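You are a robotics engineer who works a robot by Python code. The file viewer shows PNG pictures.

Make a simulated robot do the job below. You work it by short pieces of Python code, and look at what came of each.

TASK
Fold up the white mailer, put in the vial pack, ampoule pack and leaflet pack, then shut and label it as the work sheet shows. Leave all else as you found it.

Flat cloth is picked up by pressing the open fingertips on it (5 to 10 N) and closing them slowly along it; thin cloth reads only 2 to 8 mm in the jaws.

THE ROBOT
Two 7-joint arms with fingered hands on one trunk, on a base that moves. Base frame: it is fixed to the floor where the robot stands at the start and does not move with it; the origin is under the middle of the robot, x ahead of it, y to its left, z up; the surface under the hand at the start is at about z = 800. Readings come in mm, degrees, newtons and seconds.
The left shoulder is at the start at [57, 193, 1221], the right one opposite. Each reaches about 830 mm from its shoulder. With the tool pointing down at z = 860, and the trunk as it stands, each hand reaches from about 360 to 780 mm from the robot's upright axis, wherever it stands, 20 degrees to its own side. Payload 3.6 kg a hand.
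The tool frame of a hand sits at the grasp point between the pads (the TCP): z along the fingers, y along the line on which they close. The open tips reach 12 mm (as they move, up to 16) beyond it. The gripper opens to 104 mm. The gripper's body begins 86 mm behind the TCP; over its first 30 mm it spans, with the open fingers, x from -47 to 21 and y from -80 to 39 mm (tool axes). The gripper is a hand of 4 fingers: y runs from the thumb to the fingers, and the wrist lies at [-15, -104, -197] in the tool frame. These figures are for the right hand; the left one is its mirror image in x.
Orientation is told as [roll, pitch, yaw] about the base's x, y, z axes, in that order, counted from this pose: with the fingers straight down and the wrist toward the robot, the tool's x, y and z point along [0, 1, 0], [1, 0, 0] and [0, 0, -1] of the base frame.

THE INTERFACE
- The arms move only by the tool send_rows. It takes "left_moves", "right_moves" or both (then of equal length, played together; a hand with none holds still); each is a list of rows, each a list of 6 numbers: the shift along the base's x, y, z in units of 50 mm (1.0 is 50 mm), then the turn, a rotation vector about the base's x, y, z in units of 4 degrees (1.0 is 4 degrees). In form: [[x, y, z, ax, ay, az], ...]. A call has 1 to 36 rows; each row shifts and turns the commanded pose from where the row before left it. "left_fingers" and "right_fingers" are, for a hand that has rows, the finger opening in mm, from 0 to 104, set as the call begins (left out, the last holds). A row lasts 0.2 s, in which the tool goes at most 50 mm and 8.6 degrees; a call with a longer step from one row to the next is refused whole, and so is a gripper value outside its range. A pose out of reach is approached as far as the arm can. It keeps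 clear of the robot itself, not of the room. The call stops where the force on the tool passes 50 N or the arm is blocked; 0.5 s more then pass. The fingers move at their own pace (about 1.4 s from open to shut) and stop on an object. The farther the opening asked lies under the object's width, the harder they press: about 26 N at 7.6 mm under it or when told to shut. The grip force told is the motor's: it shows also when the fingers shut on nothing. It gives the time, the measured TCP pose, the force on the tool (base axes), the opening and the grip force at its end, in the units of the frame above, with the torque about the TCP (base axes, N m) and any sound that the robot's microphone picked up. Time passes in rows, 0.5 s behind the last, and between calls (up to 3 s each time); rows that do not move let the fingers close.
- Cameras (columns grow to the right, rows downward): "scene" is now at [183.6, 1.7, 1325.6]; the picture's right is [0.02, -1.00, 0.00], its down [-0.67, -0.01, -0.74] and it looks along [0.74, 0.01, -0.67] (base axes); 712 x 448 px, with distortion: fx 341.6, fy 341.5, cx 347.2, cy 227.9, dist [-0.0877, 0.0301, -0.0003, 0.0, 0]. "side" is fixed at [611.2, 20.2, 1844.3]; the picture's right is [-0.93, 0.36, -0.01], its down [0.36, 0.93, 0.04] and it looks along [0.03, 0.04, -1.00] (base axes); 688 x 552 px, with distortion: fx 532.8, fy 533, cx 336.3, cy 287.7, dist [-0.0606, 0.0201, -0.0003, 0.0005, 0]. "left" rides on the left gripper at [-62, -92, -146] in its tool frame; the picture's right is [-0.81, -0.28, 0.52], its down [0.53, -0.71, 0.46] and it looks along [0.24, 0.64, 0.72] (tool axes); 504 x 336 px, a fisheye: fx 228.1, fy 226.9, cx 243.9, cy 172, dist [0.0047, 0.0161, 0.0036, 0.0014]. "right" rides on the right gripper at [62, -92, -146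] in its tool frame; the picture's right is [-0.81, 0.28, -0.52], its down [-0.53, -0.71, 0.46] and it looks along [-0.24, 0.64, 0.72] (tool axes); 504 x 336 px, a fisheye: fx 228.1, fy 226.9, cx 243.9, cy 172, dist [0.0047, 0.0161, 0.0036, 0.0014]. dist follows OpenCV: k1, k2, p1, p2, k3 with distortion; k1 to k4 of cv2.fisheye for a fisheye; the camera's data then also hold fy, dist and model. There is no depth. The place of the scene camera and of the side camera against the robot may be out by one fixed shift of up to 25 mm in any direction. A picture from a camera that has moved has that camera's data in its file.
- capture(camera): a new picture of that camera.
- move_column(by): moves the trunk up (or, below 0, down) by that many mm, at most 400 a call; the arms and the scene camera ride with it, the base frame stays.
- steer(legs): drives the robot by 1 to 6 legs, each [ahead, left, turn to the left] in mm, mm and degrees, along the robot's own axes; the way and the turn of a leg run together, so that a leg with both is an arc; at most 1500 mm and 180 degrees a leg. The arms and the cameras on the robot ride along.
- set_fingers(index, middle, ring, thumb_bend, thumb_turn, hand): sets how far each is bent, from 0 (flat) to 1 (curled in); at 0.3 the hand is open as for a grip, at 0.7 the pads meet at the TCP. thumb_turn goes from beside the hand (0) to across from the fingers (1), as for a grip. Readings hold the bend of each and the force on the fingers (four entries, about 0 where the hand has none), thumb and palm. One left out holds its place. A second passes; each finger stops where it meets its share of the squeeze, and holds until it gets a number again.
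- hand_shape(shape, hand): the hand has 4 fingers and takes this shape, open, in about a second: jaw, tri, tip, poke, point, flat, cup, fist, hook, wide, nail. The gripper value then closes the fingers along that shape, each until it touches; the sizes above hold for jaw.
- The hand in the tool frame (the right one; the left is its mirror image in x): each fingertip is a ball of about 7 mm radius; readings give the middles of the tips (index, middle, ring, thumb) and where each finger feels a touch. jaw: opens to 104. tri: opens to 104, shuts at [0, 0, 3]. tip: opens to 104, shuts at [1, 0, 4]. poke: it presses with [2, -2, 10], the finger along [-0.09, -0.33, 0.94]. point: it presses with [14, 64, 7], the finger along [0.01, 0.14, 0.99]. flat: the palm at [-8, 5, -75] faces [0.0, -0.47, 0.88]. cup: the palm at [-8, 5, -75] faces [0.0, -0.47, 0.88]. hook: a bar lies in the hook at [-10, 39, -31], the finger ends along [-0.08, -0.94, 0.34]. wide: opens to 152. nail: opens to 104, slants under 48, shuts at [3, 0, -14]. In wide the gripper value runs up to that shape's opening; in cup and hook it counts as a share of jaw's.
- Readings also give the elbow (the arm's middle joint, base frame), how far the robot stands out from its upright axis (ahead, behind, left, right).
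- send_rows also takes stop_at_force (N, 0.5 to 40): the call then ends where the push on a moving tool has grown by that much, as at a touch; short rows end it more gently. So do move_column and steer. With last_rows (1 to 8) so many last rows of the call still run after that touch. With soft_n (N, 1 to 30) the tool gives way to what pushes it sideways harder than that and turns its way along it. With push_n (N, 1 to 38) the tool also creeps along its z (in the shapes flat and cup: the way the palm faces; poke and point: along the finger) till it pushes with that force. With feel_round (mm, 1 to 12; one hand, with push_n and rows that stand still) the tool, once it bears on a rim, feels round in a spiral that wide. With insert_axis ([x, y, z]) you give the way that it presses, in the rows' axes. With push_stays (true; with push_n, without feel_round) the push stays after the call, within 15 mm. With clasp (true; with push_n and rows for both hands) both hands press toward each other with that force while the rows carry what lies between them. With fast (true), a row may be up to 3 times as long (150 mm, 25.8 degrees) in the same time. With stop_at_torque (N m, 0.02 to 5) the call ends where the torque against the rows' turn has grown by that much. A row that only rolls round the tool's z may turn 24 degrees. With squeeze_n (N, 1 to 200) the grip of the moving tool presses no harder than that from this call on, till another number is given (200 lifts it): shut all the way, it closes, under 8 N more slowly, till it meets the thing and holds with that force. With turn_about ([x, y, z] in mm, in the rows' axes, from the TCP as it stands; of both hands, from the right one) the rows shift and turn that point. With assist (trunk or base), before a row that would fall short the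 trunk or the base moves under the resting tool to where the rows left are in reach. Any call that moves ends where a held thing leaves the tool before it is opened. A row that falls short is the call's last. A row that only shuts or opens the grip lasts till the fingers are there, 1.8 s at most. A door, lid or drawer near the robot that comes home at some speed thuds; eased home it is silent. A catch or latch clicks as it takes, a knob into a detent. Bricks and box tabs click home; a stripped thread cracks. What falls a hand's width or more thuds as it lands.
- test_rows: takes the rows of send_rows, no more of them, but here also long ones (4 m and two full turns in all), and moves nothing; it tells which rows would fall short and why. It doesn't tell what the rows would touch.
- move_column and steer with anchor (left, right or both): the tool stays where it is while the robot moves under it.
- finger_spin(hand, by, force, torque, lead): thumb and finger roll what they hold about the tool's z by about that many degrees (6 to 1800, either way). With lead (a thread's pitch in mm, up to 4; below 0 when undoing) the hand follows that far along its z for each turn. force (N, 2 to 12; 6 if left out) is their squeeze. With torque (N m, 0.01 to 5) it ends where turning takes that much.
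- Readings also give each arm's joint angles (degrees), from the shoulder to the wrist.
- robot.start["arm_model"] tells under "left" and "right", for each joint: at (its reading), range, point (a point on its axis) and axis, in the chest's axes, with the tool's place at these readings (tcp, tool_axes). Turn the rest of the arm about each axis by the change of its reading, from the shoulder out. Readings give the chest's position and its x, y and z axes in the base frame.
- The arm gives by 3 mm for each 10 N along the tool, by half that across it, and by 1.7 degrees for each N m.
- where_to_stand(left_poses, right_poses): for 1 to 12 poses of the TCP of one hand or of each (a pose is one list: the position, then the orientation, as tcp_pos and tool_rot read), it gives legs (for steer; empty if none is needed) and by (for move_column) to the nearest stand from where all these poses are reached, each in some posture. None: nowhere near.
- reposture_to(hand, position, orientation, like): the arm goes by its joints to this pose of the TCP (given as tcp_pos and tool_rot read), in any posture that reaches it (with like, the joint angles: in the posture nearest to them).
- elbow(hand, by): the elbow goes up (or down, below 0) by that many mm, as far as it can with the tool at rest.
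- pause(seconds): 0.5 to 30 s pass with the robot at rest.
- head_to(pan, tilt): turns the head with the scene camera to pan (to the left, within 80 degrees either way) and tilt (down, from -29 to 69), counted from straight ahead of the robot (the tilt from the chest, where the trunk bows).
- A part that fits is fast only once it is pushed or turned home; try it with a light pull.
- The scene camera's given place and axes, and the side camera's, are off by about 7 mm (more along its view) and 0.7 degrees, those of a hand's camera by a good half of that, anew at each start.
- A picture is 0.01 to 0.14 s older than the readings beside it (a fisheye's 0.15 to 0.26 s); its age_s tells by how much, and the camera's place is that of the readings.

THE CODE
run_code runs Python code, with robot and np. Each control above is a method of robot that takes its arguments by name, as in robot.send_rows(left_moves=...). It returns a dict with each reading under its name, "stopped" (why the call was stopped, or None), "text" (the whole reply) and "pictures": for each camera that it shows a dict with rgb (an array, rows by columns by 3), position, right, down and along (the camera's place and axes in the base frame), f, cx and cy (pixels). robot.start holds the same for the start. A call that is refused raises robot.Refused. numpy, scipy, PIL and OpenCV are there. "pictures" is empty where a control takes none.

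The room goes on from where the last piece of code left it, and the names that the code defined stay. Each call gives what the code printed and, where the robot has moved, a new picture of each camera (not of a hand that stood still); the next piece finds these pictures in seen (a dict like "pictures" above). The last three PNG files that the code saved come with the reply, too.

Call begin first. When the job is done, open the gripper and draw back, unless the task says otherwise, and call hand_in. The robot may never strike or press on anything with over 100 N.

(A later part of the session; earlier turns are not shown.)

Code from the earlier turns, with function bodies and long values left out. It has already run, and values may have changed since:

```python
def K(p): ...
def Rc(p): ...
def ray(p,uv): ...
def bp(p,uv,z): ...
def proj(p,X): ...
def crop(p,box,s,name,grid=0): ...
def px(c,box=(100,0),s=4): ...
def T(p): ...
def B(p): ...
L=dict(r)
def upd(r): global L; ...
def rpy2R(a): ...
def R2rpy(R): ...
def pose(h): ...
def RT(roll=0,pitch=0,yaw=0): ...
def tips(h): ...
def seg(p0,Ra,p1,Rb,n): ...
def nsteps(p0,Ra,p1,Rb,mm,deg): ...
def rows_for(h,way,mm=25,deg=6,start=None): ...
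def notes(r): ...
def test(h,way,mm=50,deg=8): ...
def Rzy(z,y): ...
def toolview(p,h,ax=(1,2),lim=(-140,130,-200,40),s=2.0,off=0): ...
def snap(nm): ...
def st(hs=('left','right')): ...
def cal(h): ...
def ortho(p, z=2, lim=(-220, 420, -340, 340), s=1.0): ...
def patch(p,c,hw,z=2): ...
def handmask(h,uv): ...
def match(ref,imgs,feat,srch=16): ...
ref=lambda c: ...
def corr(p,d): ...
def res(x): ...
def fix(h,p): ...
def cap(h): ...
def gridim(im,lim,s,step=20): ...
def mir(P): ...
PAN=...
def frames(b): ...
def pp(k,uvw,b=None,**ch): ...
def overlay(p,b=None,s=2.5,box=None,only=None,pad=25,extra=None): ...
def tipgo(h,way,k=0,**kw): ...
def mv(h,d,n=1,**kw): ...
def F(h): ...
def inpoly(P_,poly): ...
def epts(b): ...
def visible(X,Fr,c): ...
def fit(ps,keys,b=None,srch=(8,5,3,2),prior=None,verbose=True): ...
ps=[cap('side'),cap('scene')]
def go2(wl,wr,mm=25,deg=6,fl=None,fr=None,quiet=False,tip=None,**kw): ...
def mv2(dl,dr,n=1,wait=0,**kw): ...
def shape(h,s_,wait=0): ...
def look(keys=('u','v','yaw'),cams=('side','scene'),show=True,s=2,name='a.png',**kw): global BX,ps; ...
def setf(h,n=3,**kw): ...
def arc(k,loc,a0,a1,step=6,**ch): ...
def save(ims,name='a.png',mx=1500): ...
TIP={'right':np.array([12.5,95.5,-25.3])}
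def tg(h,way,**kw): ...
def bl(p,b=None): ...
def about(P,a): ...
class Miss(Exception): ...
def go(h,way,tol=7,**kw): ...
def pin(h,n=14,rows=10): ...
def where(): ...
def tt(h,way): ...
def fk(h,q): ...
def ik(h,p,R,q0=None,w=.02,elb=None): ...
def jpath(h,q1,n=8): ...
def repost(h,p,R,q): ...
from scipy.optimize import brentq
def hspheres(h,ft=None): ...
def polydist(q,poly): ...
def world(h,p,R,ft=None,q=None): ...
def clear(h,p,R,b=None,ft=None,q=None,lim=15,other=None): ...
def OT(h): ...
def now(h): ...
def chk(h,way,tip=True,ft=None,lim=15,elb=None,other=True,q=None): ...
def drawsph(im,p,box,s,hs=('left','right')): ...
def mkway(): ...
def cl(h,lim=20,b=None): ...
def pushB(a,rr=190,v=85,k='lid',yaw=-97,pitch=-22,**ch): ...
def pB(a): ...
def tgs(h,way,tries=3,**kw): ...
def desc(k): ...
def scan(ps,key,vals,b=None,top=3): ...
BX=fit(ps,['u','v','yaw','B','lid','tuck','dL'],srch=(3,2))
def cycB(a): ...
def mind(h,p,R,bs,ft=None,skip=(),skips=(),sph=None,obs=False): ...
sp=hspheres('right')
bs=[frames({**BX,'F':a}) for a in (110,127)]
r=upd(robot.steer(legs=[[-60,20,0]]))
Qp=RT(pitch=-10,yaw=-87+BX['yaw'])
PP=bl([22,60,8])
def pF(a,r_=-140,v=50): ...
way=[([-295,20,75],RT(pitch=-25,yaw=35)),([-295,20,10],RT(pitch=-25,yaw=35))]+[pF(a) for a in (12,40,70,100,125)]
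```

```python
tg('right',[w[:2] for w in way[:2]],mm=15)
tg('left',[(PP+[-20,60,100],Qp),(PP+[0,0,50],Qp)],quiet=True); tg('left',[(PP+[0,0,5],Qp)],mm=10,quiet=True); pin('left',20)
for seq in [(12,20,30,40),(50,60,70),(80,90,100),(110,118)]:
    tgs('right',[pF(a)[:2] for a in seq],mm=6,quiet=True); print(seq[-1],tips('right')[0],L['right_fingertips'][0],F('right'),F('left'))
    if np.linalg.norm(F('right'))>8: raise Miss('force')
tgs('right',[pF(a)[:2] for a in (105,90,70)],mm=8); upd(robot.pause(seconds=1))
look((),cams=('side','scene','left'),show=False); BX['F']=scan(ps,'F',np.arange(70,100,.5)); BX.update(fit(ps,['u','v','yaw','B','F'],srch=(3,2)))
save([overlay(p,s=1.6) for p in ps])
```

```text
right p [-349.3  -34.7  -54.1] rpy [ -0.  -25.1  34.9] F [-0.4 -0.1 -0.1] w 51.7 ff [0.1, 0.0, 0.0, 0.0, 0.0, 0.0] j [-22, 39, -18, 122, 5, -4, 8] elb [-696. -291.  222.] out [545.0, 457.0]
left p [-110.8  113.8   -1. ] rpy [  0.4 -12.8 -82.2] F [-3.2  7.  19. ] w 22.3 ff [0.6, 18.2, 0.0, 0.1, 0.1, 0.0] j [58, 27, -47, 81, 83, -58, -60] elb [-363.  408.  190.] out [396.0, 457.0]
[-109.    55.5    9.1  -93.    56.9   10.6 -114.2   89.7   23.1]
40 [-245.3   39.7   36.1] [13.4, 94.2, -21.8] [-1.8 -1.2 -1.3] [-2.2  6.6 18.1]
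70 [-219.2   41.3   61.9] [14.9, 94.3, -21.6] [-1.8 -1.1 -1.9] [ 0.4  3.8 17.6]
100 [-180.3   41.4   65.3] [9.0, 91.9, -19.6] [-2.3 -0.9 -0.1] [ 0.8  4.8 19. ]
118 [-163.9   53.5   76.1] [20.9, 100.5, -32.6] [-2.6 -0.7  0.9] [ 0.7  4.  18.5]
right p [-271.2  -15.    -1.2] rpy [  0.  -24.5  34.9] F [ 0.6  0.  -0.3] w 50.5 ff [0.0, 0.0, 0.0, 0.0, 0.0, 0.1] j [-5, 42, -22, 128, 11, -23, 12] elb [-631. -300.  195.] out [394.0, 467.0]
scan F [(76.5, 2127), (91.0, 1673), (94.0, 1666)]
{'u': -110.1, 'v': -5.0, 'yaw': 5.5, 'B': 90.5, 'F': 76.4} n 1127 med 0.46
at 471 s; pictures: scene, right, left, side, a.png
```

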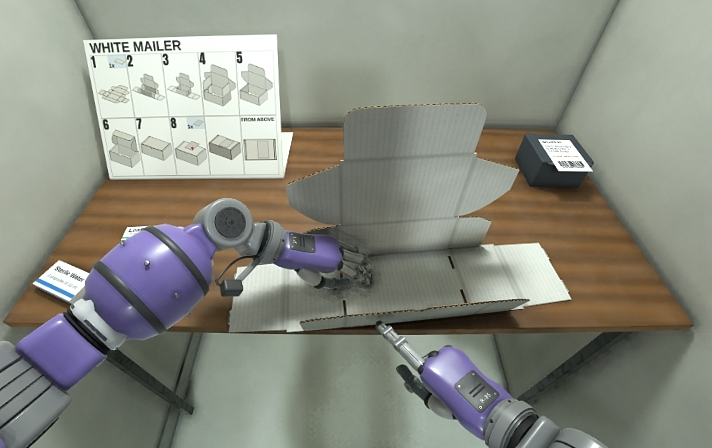

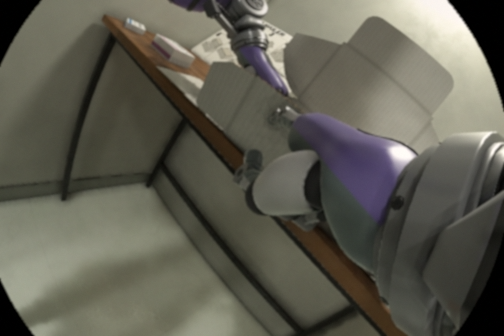

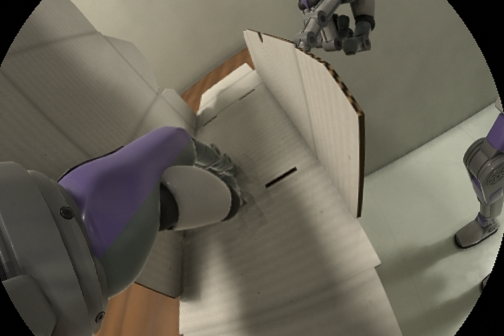

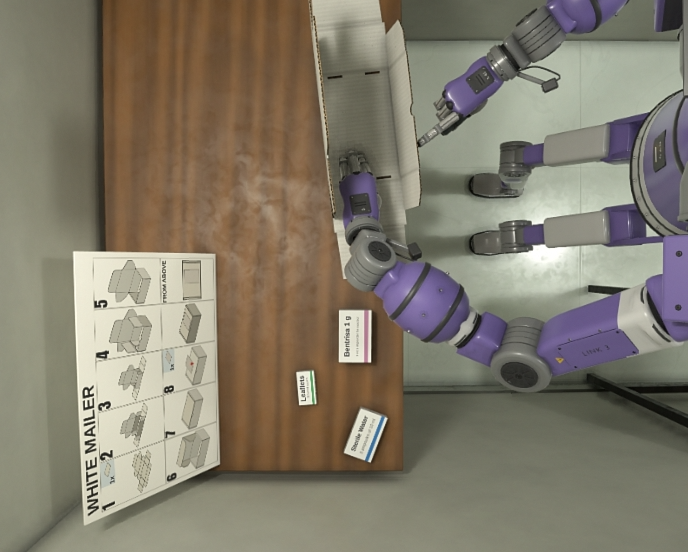

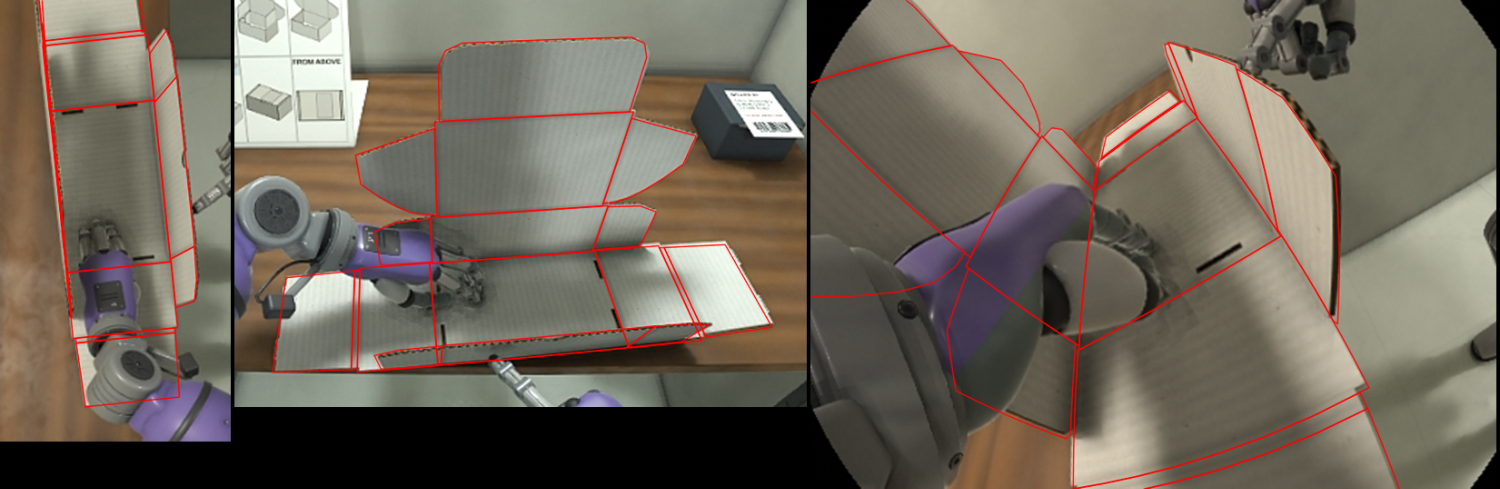

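```python
def angof(k,P,off=-8.6,guess=None):
    # hinge angle at which the ball centre P lies 'off' from panel k's mid plane
    def f(a):
        R,t=frames({**BX,k:a})[k]; return ((P-t)@R)[2]-off
    g=BX[k] if guess is None else guess; a=brentq(f,g-45,g+45); R,t=frames({**BX,k:a})[k]; return round(a,1),((P-t)@R)[:2].round()
def pF(a,r_=-138,v=50): return (pp('F',[r_,v,-9],F=a),RT(pitch=-25+max(0,a-80)*.45,yaw=25),dict(F=a))
tgs('right',[pF(a)[:2] for a in (80,95,108,117)],mm=6,quiet=True); a=117
for i in range(6):
    m=angof('F',tips('right')[0],guess=a); print(a,m,L['right_fingertips'][0],F('right'),F('left'))
    if m[0]>123.5 or a>130: break
    a+=min(4,124.7-m[0]); tgs('right',[pF(a)[:2]],mm=3,quiet=True)
tgs('right',[pF(a)[:2] for a in (110,95,72)],mm=8); upd(robot.pause(seconds=1))
look((),cams=('side','scene','left'),show=False); BX['F']=scan(ps,'F',np.arange(70,100,.5)); BX.update(fit(ps,['u','v','yaw','B','F'],srch=(3,2)))
```

```text
117 (115.5, array([-138.,   50.])) [11.3, 94.5, -24.3] [-3.1  0.5  0.4] [-0.4  5.2 18.6]
121 (121.5, array([-136.,   50.])) [13.6, 96.2, -24.6] [-2.3  0.1  0.8] [-0.3  4.1 18.2]
124.2 (124.4, array([-134.,   55.])) [16.4, 95.1, -23.5] [-3.6  0.4  0.5] [-0.7  5.3 18.9]
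right p [-277.    -9.3   -1.4] rpy [  0.3 -25.   24.6] F [-0.1  0.2  0.2] w 50.3 ff [0.0, 0.0, 0.0, 0.0, 0.0, 0.0] j [-12, 28, -17, 131, 0, -27, 12] elb [-680. -239.  175.] out [394.0, 398.0]
scan F [(90.0, 2484), (98.5, 1881), (70.0, 1652)]
{'u': -109.0, 'v': -7.3, 'yaw': 5.6, 'B': 90.7, 'F': 89.6} n 1162 med 0.53
at 479 s; pictures: scene, right, side
```

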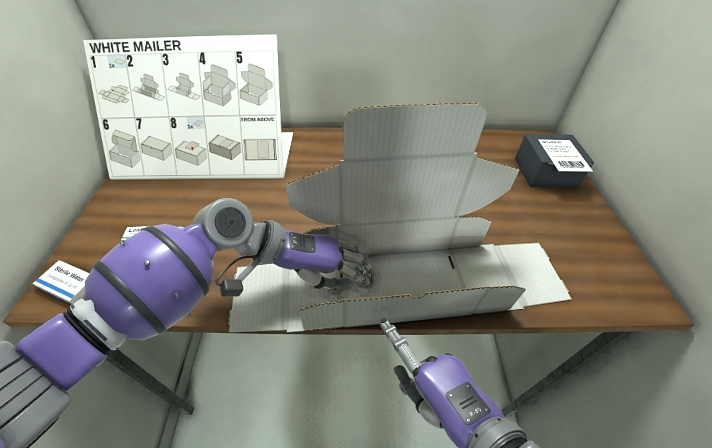

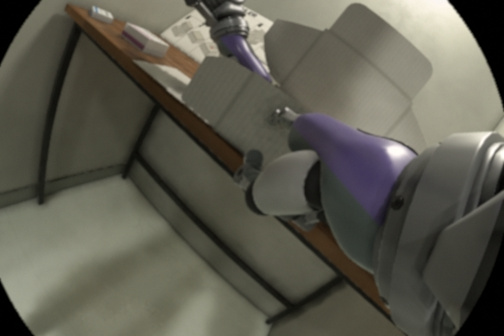

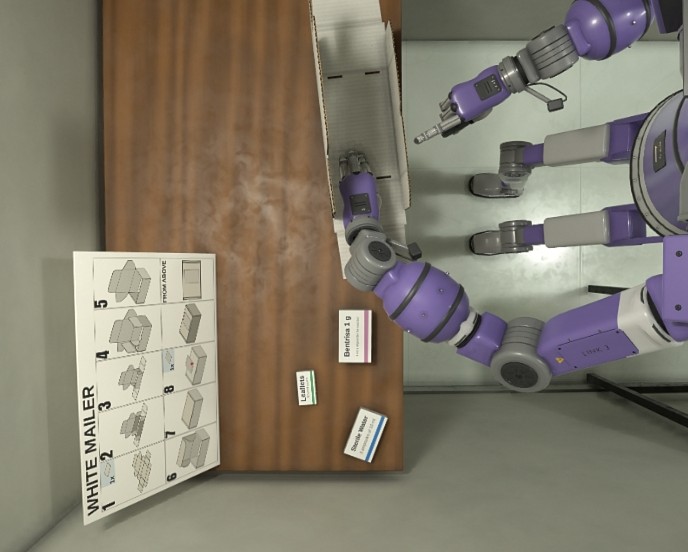

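```python
tg('right',[([-235,0,70],None),([-240,-60,140],RT(pitch=-20,yaw=40))],quiet=True)
mv('left',[0,0,25],3)
go('left',[(bl([-5,40,60]),RT(yaw=-88+BX['yaw']))],mm=8); cl('left')
shape('left','jaw',.5)
go('left',[(None,None)]*3,f=85,quiet=True)
go('left',[(bl([-15,15,27]),None)],mm=8); cl('left')
go('left',[([-150,8,27],RT(yaw=-90))],mm=6,quiet=True); cl('left')
go('left',[([-193,8,27],RT(yaw=-90))],mm=3); print(L['left_finger forces'])
go('left',[([-160,20,27],RT(yaw=-85))],mm=6,quiet=True)
BX.update(u=-138,yaw=1); look(('u','v','yaw'),srch=(12,8,5,3),show=False); look(('u','v','yaw','F','B'),srch=(3,2))
```

```text
left p [-118.4   33.3   62.3] rpy [  0.3   0.2 -82.3] F [0.7 0.4 0.1] w 22.3 ff [0.0, 0.0, 0.0, 0.0, 0.0, 0.0] j [70, 17, -56, 87, 65, -70, -31] elb [-310.  351.  220.] out [335.0, 569.0]
left clear: 
left p [-125.7    6.3   27.2] rpy [  0.3   0.2 -82.3] F [-0.3 -0.2 -0.5] w 85.0 ff [0.1, 0.1, 0.1, 0.0, 0.0, 0.1] j [68, 13, -58, 82, 62, -66, -32] elb [-314.  328.  205.] out [312.0, 570.0]
left clear: base:idxT=13 table:idxT=16
left clear: F:idx2=12 base:idxT=14 table:idxT=17
left p [-192.8    7.7   26.8] rpy [ -0.2  -0.2 -90.1] F [0.8 0.7 0. ] w 85.3 ff [0.4, 0.1, 0.0, 0.0, 0.0, 0.0] j [63, 17, -61, 96, 62, -68, -31] elb [-337.  353.  192.] out [332.0, 570.0]
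[0.4, 0.1, 0.0, 0.0, 0.0, 0.0]
{'u': -137.2, 'v': -9.6, 'yaw': 2.2} n 676 med 0.78
{'u': -138.0, 'v': -10.3, 'yaw': 2.2, 'F': 91.3, 'B': 89.9} n 636 med 0.5
at 495 s; pictures: scene, right, left, side, a.png
```

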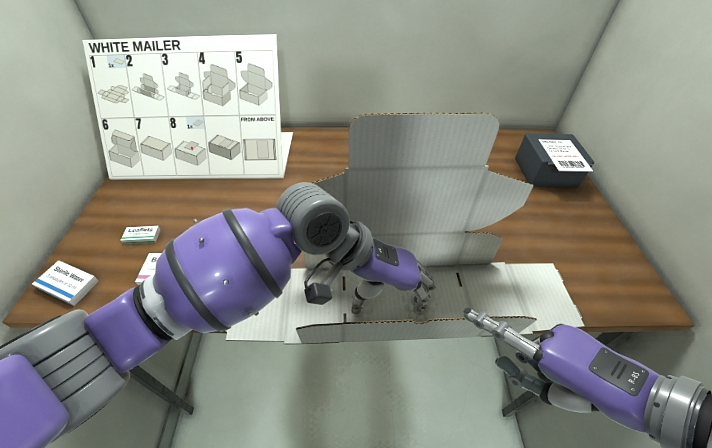

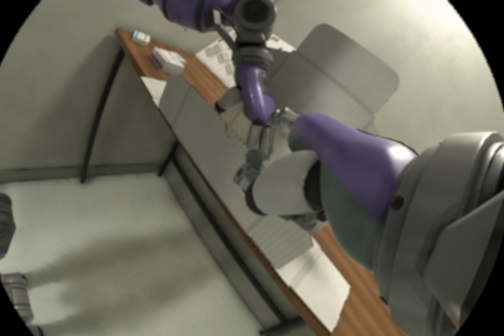

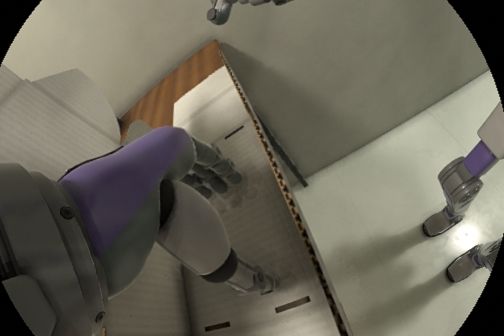

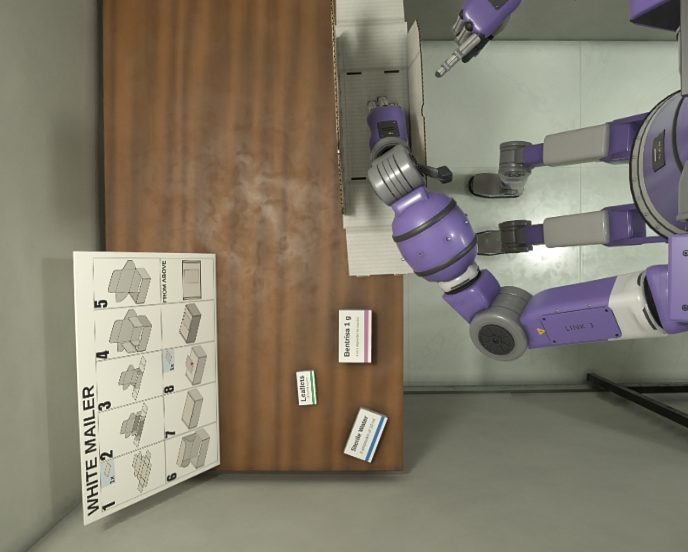

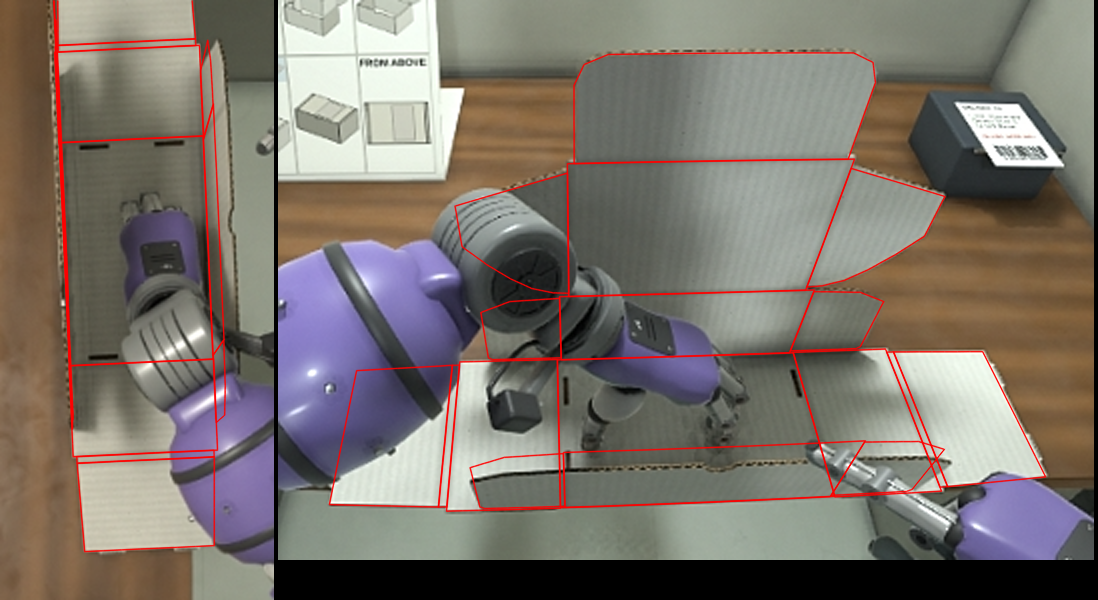

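```python
st(); cl('right',40)
look((),cams=('side','scene','left'),show=False); BX['F']=scan(ps,'F',np.arange(65,100,.5)); BX.update(fit(ps,['u','v','yaw','B','F'],srch=(3,2)))
upd(robot.pause(seconds=15))
look(('u','v','yaw','B','F'),cams=('side','scene','left'),srch=(3,2),s=1.6)
```

```text
left p [-162.1   20.4   27. ] rpy [  0.1  -0.4 -84.9] F [-0.7 -0.4 -0.4] w 85.3 ff [0.1, 0.0, 0.0, 0.0, 0.0, 0.0] j [64, 18, -59, 92, 62, -67, -31] elb [-334.  357.  195.] out [336.0, 569.0]
right p [-292.5 -123.2   84.6] rpy [  0.4 -20.1  39.8] F [-0.1 -0.1 -0.6] w 50.4 ff [0.1, 0.0, 0.1, 0.0, 0.0, 0.0] j [-48, 73, 26, 139, 29, -10, 22] elb [-609. -405.  368.] out [336.0, 569.0]
right clear: wallR:elbow=39
scan F [(83.0, 2188), (84.5, 2156), (89.0, 1697)]
{'u': -137.8, 'v': -10.5, 'yaw': 2.1, 'B': 89.9, 'F': 83.4} n 762 med 0.48
{'u': -138.1, 'v': -10.6, 'yaw': 2.2, 'B': 89.8, 'F': 83.6} n 800 med 0.47
at 510 s; pictures: scene, side, a.png
```

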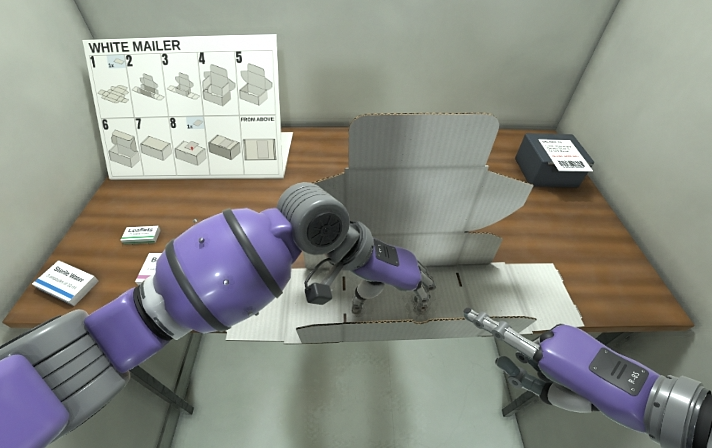

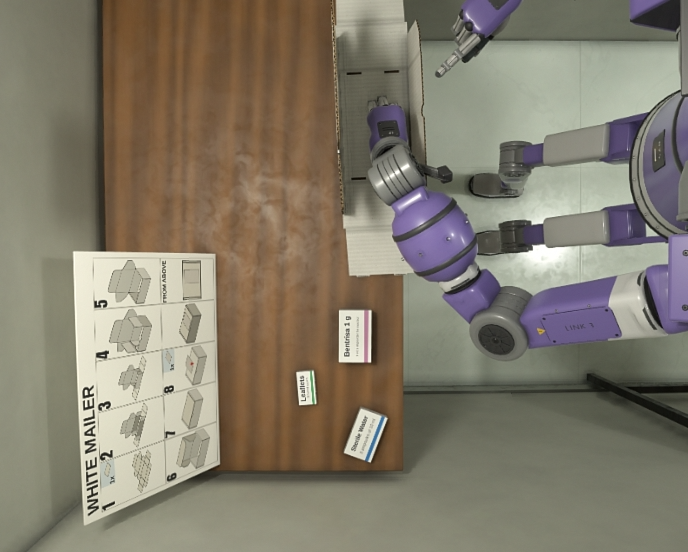

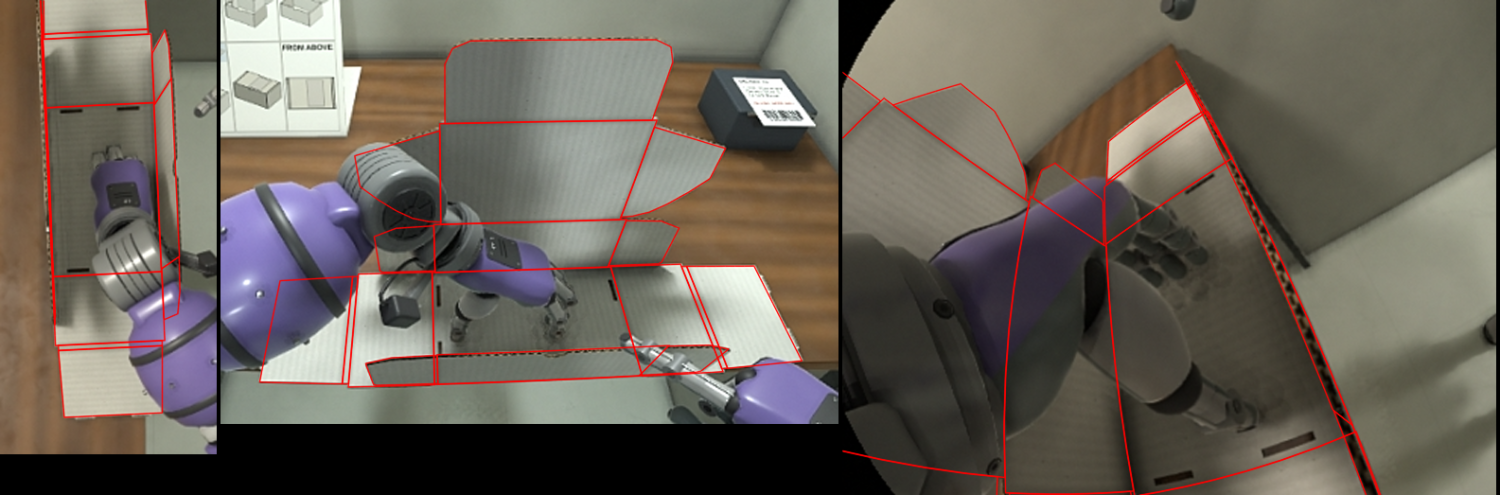

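```python
def RB(pitch=0,yaw=0,roll=0): return RT(roll,pitch,yaw+BX['yaw'])
def pE(k,a,r_=50,z=19,pitch=12):
    sg=1 if k[2]=='L' else -1; fr=k[1]=='F'
    yaw=np.interp(a,[0,125],[65,90]) if fr else np.interp(a,[0,40,90,125],[92,88,72,62])
    return (pp(k,[(-1 if fr else 1)*(68+z),sg*(105+r_),-9],**{k:a}),RB(pitch,-sg*yaw),{k:a})
Pp=bl([0,38,14]); Qp=RB(0,-80); o=world('left',Pp,Qp)
print(clear('left',Pp,Qp,lim=25))
way=[pE('eFR',a) for a in (-12,0,30,60,90,110,125)]
q,e=ik('right',way[0][0]+[0,0,110]-way[0][1]@TIP['right'],way[0][1],[40,45,-25,120,60,-70,-20],elb=200); print(q,e)
chk('right',way,other=o,q=q,elb=200,lim=12)
BX['eFR']=90; way=[pE('eBR',a) for a in (-12,0,30,60,90,110,125)]
chk('right',way,other=o,q=q,elb=200,lim=12); BX['eFR']=0
jpath('right',q,5)
```

```text
base:idxT=1 table:idxT=4 sL:thT=14 lid:palm=19 B:palm=20 dL:wrist=24
[  22.4   44.5   20.9  115.9   73.8 -107.4  -52.1] 0.011166636234715768
[-223. -166.   17.] {'eFR': -12}  eFR:idx2=-5
[-213. -169.   18.] {'eFR': 0}  eFR:idx2=-3 sR:idxT=8
[-187. -165.   21.] {'eFR': 30}  eFR:idx3=-0 sR:idxT=8 table:idxT=11
[-166. -150.   23.] {'eFR': 60}  eFR:idxT=1 sR:idxT=11
[-156. -125.   24.] {'eFR': 90}  eFR:idxT=1 sR:idxT=12
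[-157. -108.   24.] {'eFR': 110}  eFR:idxT=1 base:idxT=12
[-161.  -95.   24.] {'eFR': 125}  eFR:idxT=1 base:idxT=11
[ -43. -159.   19.] {'eBR': -12} IKERR 4 eBR:idx2=-0 table:idxT=10
[ -53. -162.   19.] {'eBR': 0} IKERR 1 eBR:idxT=1 sR:idxT=9 table:idxT=10
[ -79. -161.   19.] {'eBR': 30}  eBR:idxT=1 sR:idxT=6 table:idxT=10
[-102. -147.   19.] {'eBR': 60}  eBR:idxT=1 sR:idxT=7 table:idxT=10
[-114. -124.   19.] {'eBR': 90}  eBR:idxT=1 sR:idxT=7 base:idxT=8 table:idxT=10
[-114. -106.   19.] {'eBR': 110}  eBR:idxT=1 base:idxT=7 table:idxT=10 sR:idxT=10
[-111.  -93.   19.] {'eBR': 125}  eBR:idxT=1 base:idxT=7 table:idxT=10
 tcp [-292. -120.   85.] tip [-237.  -58.  141.] wrist [-409. -239.  235.] elb [-607. -402.  368.] cam [-436. -161.  191.]
 tcp [-247. -209.   73.] tip [-182. -142.  109.] wrist [-375. -263.  249.] elb [-618. -393.  337.] cam [-392. -197.  185.]
 tcp [-235. -270.   72.] tip [-163. -204.   89.] wrist [-345. -284.  267.] elb [-615. -380.  299.] cam [-365. -228.  194.]
 tcp [-239. -293.   77.] tip [-168. -223.   80.] wrist [-316. -302.  287.] elb [-598. -365.  260.] cam [-351. -251.  216.]
 tcp [-246. -285.   92.] tip [-189. -203.   89.] wrist [-288. -316.  309.] elb [-564. -347.  226.] cam [-341. -270.  248.]
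 tcp [-250. -262.  121.] tip [-223. -167.  125.] wrist [-260. -325.  336.] elb [-517. -326.  202.] cam [-330. -293.  283.]
at 510 s; pictures: none, as the robot has not moved
```

```python
tg('right',[([-250,-70,175],None)],quiet=True); upd(robot.elbow(hand='right',by=-90))
go('left',[(bl([-12,38,40]),Qp)],quiet=True)
r=upd(robot.steer(legs=[[28,0,0]],anchor='left')); notes(r); where()
go('left',[(bl([0,38,18]),Qp)],mm=8,quiet=True); pin('left',20)
w0=pE('eFR',-20); P1=w0[0]+[0,0,140]-w0[1]@TIP['right']
q,e=ik('right',P1,w0[1],[40,45,-25,120,60,-80,-20],elb=230); print(q,e); jpath('right',q,4)
repost('right',P1,w0[1],q)
tt('right',[pE('eFR',a)[:2] for a in (-20,0,30,60,90,110,125)])
```

```text
robot [-572.9   87.4] 0.2769779131612786 chest [-528.6   91.9  424.2] 23.80342564767627
left p [-140.9   26.3   12.8] rpy [  0.3  -0.9 -78. ] F [-2.6  4.2 20.3] w 84.1 ff [0.0, 12.8, 0.0, 0.0, 7.6, 0.0] j [61, 20, -59, 96, 55, -64, -22] elb [-318.  366.  184.] out [347.0, 526.0]
[-136.1  -25.1    9.2 -120.1  -18.3    9.6 -151.4   75.8    8.8]
[  13.4   51.3   28.1  123.5   83.2 -104.6  -46.3] 0.01615136587341386
 tcp [-278. -130.  116.] tip [-222.  -69.  171.] wrist [-395. -249.  266.] elb [-659. -357.  311.] cam [-422. -171.  222.]
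 tcp [-265. -162.  103.] tip [-213.  -88.  144.] wrist [-357. -267.  278.] elb [-633. -356.  279.] cam [-396. -200.  226.]
 tcp [-256. -195.  106.] tip [-209. -111.  132.] wrist [-322. -285.  299.] elb [-600. -355.  254.] cam [-372. -229.  244.]
 tcp [-253. -228.  122.] tip [-214. -137.  136.] wrist [-291. -303.  329.] elb [-562. -353.  238.] cam [-352. -259.  273.]
 tcp [-256. -260.  151.] tip [-229. -164.  154.] wrist [-266. -322.  365.] elb [-520. -352.  230.] cam [-337. -290.  313.]
right p [-257.7 -259.4  149.4] rpy [-0.1 12.1 67.4] F [ 0.5 -0.   0.3] w 50.4 ff [0.0, 0.1, 0.0, 0.1, 0.0, 0.0] j [12, 52, 28, 124, 84, -103, -46] elb [-523. -354.  235.] out [348.0, 528.0]
every row is in reach
at 520 s; pictures: scene, right, left, side
```

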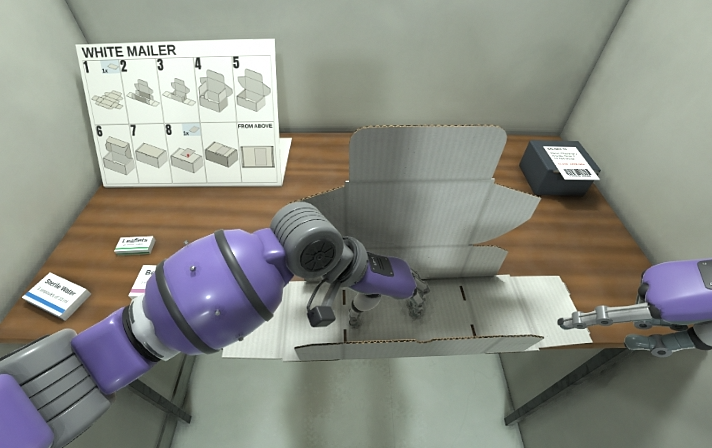

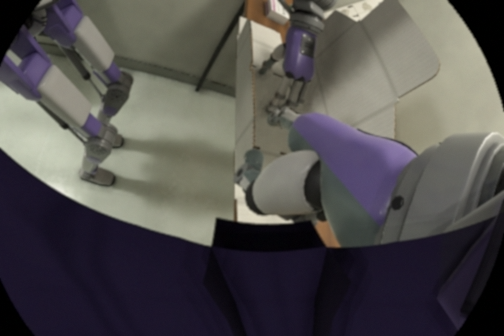

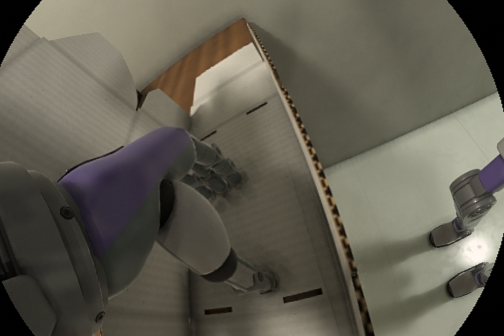

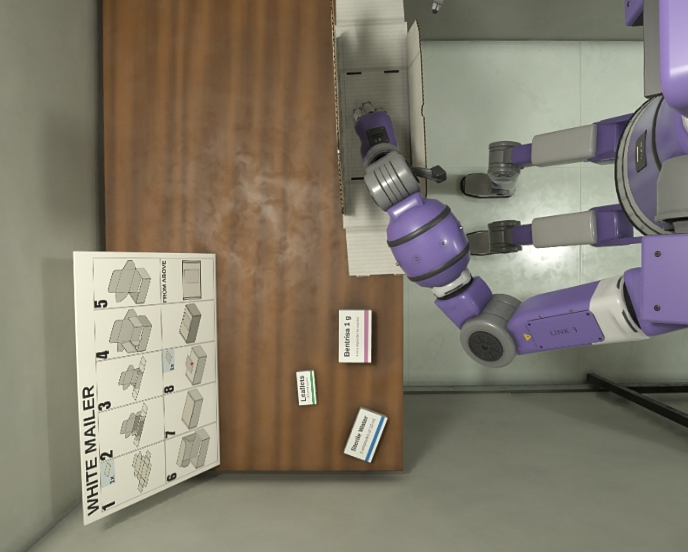

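```python
def sweep(h,k,fn,angs,fmax=7,mm=5):
    for seq in angs:
        tgs(h,[fn(k,a)[:2] for a in seq],mm=mm,deg=4,quiet=True)
        try: m=angof(k,tips(h)[0],guess=seq[-1])
        except Exception: m=None
        print(seq[-1],m,'F',F(h),L[h+'_finger forces'][0],'pin',F(OT(h)),'out',L['stands out'][2:])
        if np.linalg.norm(F(h))>fmax: raise Miss('force')
tg('right',[pE('eFR',-20)[:2]],mm=15)
sweep('right','eFR',pE,[(-8,5,15,30),(45,60),(75,90),(100,110,120)])
BX.update(eFR=117); look(('u','v','yaw','F','eFR'),cams=('side','scene','left'),srch=(5,3,2),s=1.8)
```

```text
right p [-255.1 -259.2   11. ] rpy [-0.3 12.  67.2] F [-0.3 -0.4 -0.4] w 50.4 ff [0.0, 0.1, 0.0, 0.0, 0.0, 0.0] j [5, 46, 16, 112, 70, -85, -61] elb [-553. -329.  206.] out [347.0, 509.0]
30 (25.9, array([ -85., -156.])) F [-0.1 -0.7 -1.1] 1.5 pin [ 0.5  0.3 18.3] out [346.0, 515.0]
60 (61.0, array([ -86., -155.])) F [ 0.2 -1.2 -0.2] 1.3 pin [-0.9  1.2 20.9] out [345.0, 505.0]
90 (84.4, array([ -80., -160.])) F [ 0.5 -0.4 -0.3] 0.8 pin [-0.1  1.3 19.9] out [346.0, 486.0]
120 (124.3, array([ -93., -165.])) F [ 0.4 -1.   0.2] 0.9 pin [-0.9  0.2 19.8] out [346.0, 468.0]
{'u': -137.9, 'v': -10.0, 'yaw': 2.2, 'F': 79.2, 'eFR': 118.4} n 633 med 0.49
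at 532 s; pictures: scene, right, side, a.png
```

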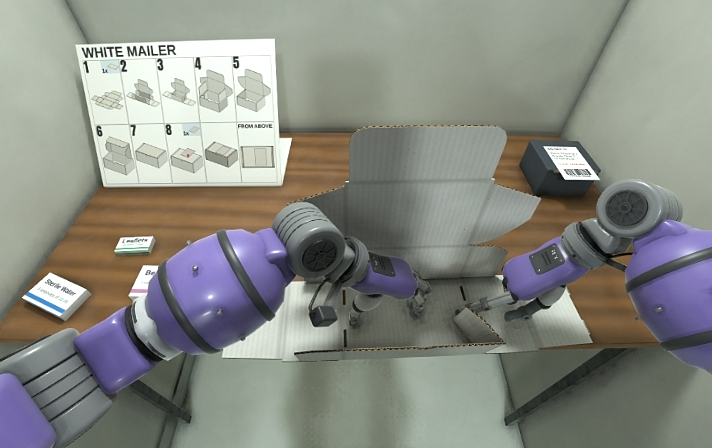

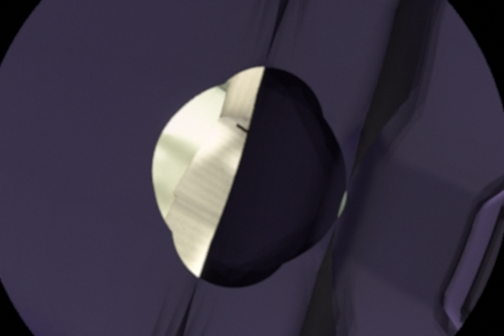

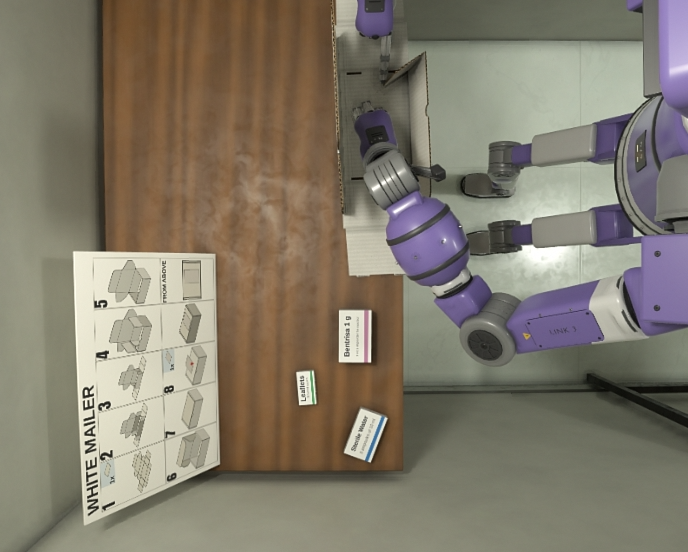

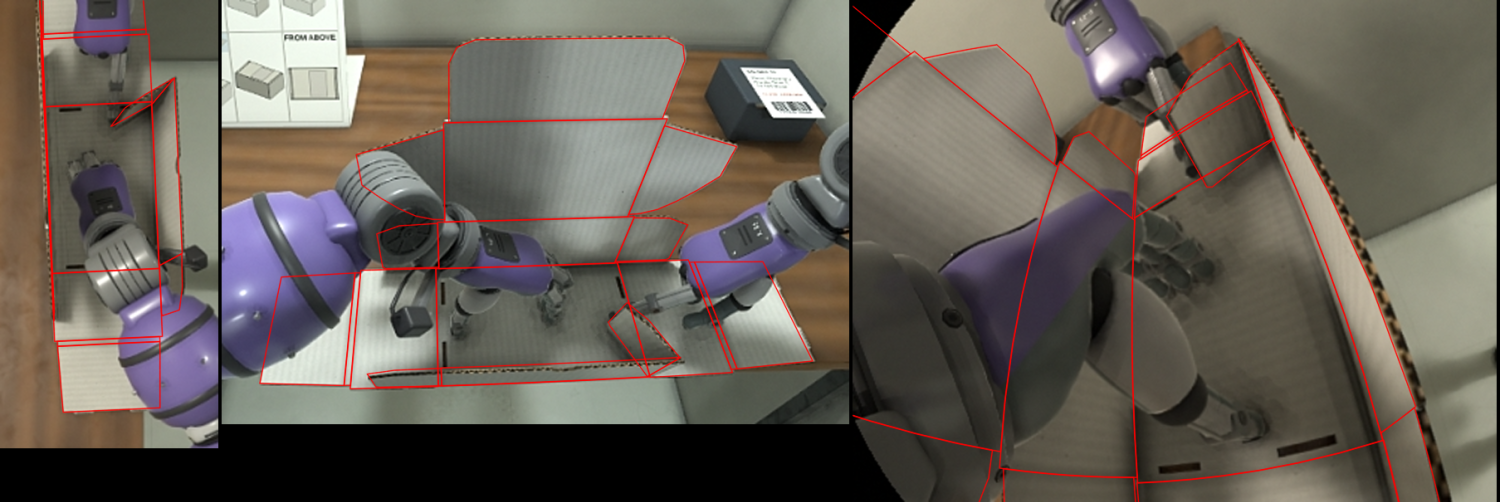

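```python
def lookscan(keys,rng,cams=('side','scene','left'),extra=('u','v','yaw'),show=True,s=1.8):
    look((),cams=cams,show=False)
    for k,r_ in zip(keys,rng): BX[k]=scan(ps,k,np.arange(r_[0],r_[1],1.))
    BX.update(fit(ps,list(extra)+list(keys),srch=(3,2)))
    if show: save([overlay(p,s=s) for p in ps])
tgs('right',[pE('eFR',a)[:2] for a in (105,90,70,55)],mm=6); upd(robot.pause(seconds=1))
BX.update(eFR=85); lookscan(['F','eFR'],[(72,95),(65,110)])
```

```text
right p [-178.7 -252.6   19.6] rpy [-0.1 11.7 78.3] F [0.3 0.1 0.3] w 51.0 ff [0.0, 0.1, 0.0, 0.0, 0.0, 0.0] j [29, 47, -1, 98, 72, -91, -69] elb [-464. -329.  205.] out [345.0, 507.0]
scan F [(75.0, 1739), (84.0, 1392), (88.0, 1272)]
scan eFR [(87.0, 425), (85.0, 424), (82.0, 421)]
{'u': -138.8, 'v': -9.3, 'yaw': 0.6, 'F': 75.1, 'eFR': 83.3} n 417 med 0.46
at 536 s; pictures: scene, right, side, a.png
```

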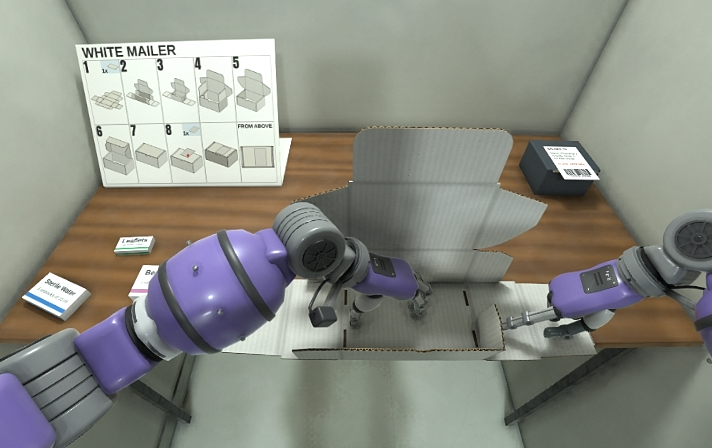

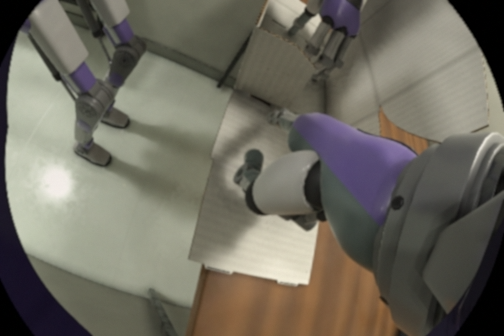

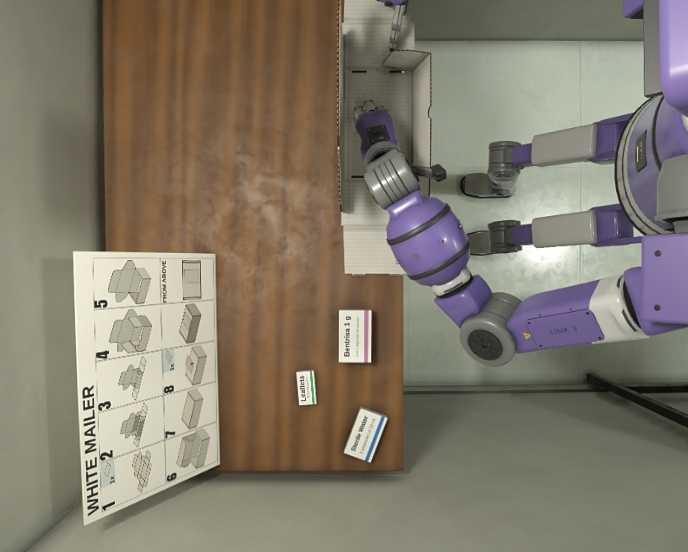

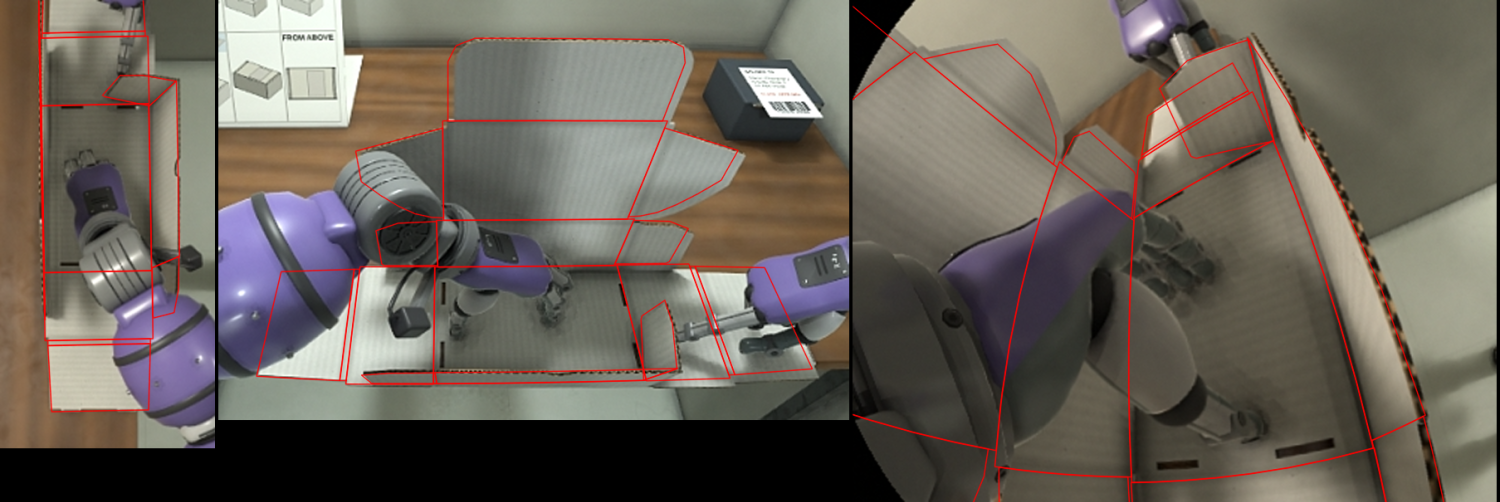

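```python
st()
BX.update(yaw=-1,v=-14,u=-142); BX.update(fit(ps,['u','v','yaw'],srch=(8,5,3)))
ps.append(cap('right'))
for k,r_ in zip(['F','eFR'],[(65,95),(60,110)]): BX[k]=scan(ps,k,np.arange(r_[0],r_[1],1.))
BX.update(fit(ps,['u','v','yaw','F','B','eFR'],srch=(4,3,2)))
save([overlay(p,s=2) for p in ps[:2]]); save([overlay(p,s=2) for p in ps[2:]],'b.png')
```

```text
left p [-142.8   23.4   12.5] rpy [  0.2  -0.8 -78.3] F [-3.2 -1.8 20. ] w 83.7 ff [0.1, 10.3, 0.0, 0.0, 9.5, 0.0] j [61, 20, -59, 96, 55, -64, -22] elb [-315.  364.  185.] out [345.0, 507.0]
right p [-178.8 -252.5   19.6] rpy [ 0.  11.7 78.3] F [-0.1 -0.1  0.8] w 51.0 ff [0.0, 0.0, 0.0, 0.0, 0.0, 0.0] j [29, 47, -1, 98, 72, -91, -69] elb [-464. -329.  205.] out [345.0, 507.0]
{'u': -142.4, 'v': -11.7, 'yaw': -0.8} n 756 med 0.77
scan F [(77.0, 2728), (83.0, 2076), (68.0, 2044)]
scan eFR [(84.0, 737), (69.0, 539), (105.0, 526)]
{'u': -143.1, 'v': -12.1, 'yaw': -0.7, 'F': 77.7, 'B': 89.7, 'eFR': 84.7} n 838 med 0.48
at 536 s; pictures: a.png, b.png
```

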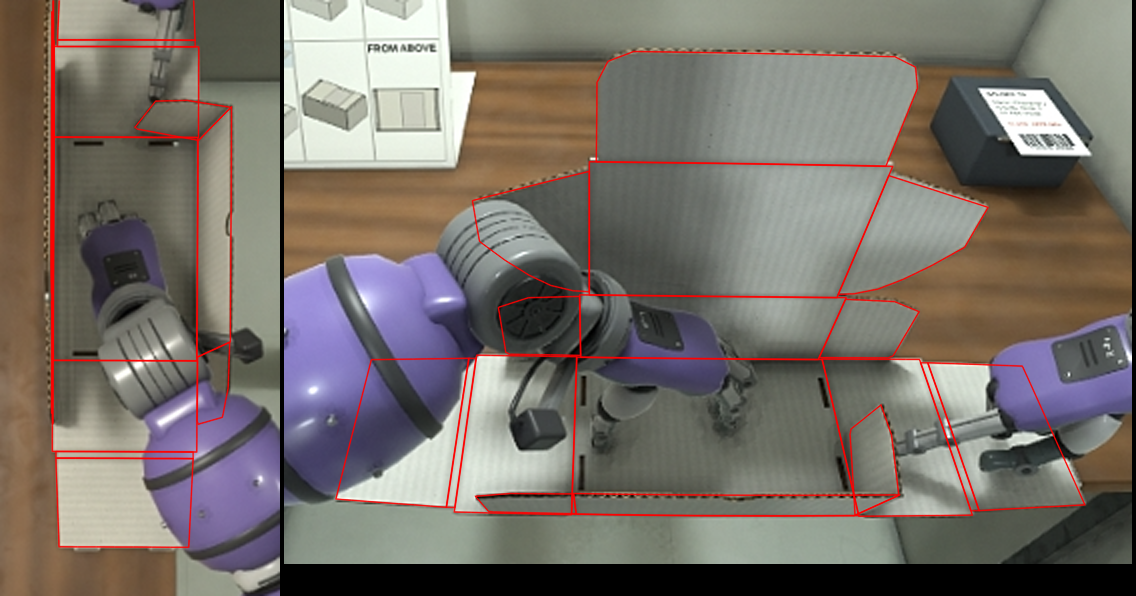

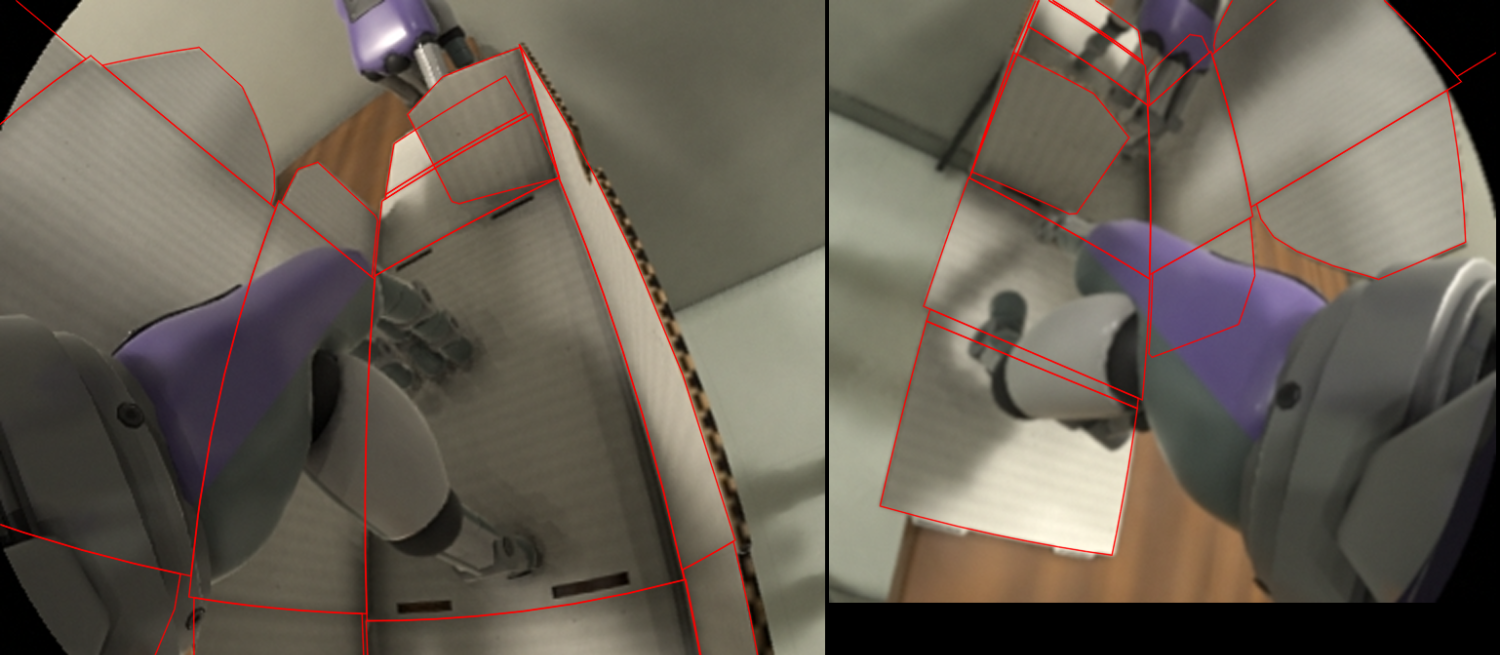

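```python
def pF(a,r_=-138,v=-30): return (pp('F',[r_,v,-9],F=a),RT(pitch=-15,yaw=50),dict(F=a))
way=[([-200,-175,60],RT(pitch=5,yaw=65)),([-255,-120,65],RT(pitch=-10,yaw=55)),pF(62)[:2]]
chk('right',way+[pF(91)],lim=12); tt('right',way+[pF(91)[:2]])
tg('right',way,mm=15)
for a in (80,86,91):
    tgs('right',[pF(a)[:2]],mm=4,quiet=True); print(a,angof('F',tips('right')[0]),F('right'),L['right_finger forces'][0])
BX['F']=89; lookscan(['F'],[(80,97)],show=False)
tgs('right',[pF(65)[:2]],mm=4,quiet=True); upd(robot.pause(seconds=1))
lookscan(['F'],[(72,97)],show=False)
```

```text
[-200 -175   60]   
[-255 -120   65]   
[-253.  -41.   58.]   
[-221.  -41.   70.] {'F': 91}  F:idxT=-0
every row is in reach
right p [-298.6 -114.2    7.8] rpy [  0.3 -14.7  49.9] F [-0.1  0.3  1. ] w 51.0 ff [0.0, 0.0, 0.0, 0.0, 0.1, 0.1] j [-13, 16, 22, 130, 70, -69, -62] elb [-668. -196.  162.] out [345.0, 410.0]
80 (79.9, array([-138.,  -29.])) [ 0.2 -0.2  0.6] 0.1
86 (87.8, array([-138.,  -30.])) [-0.8  0.   0. ] 0.5
91 (92.3, array([-135.,  -30.])) [-0.5  0.7  0.4] 0.6
scan F [(91.0, 2176)]
{'u': -143.5, 'v': -12.3, 'yaw': -0.6, 'F': 90.9} n 671 med 0.47
scan F [(88.0, 2194), (72.0, 1338)]
{'u': -143.3, 'v': -12.3, 'yaw': -0.6, 'F': 87.3} n 671 med 0.51
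at 548 s; pictures: scene, right, side
```

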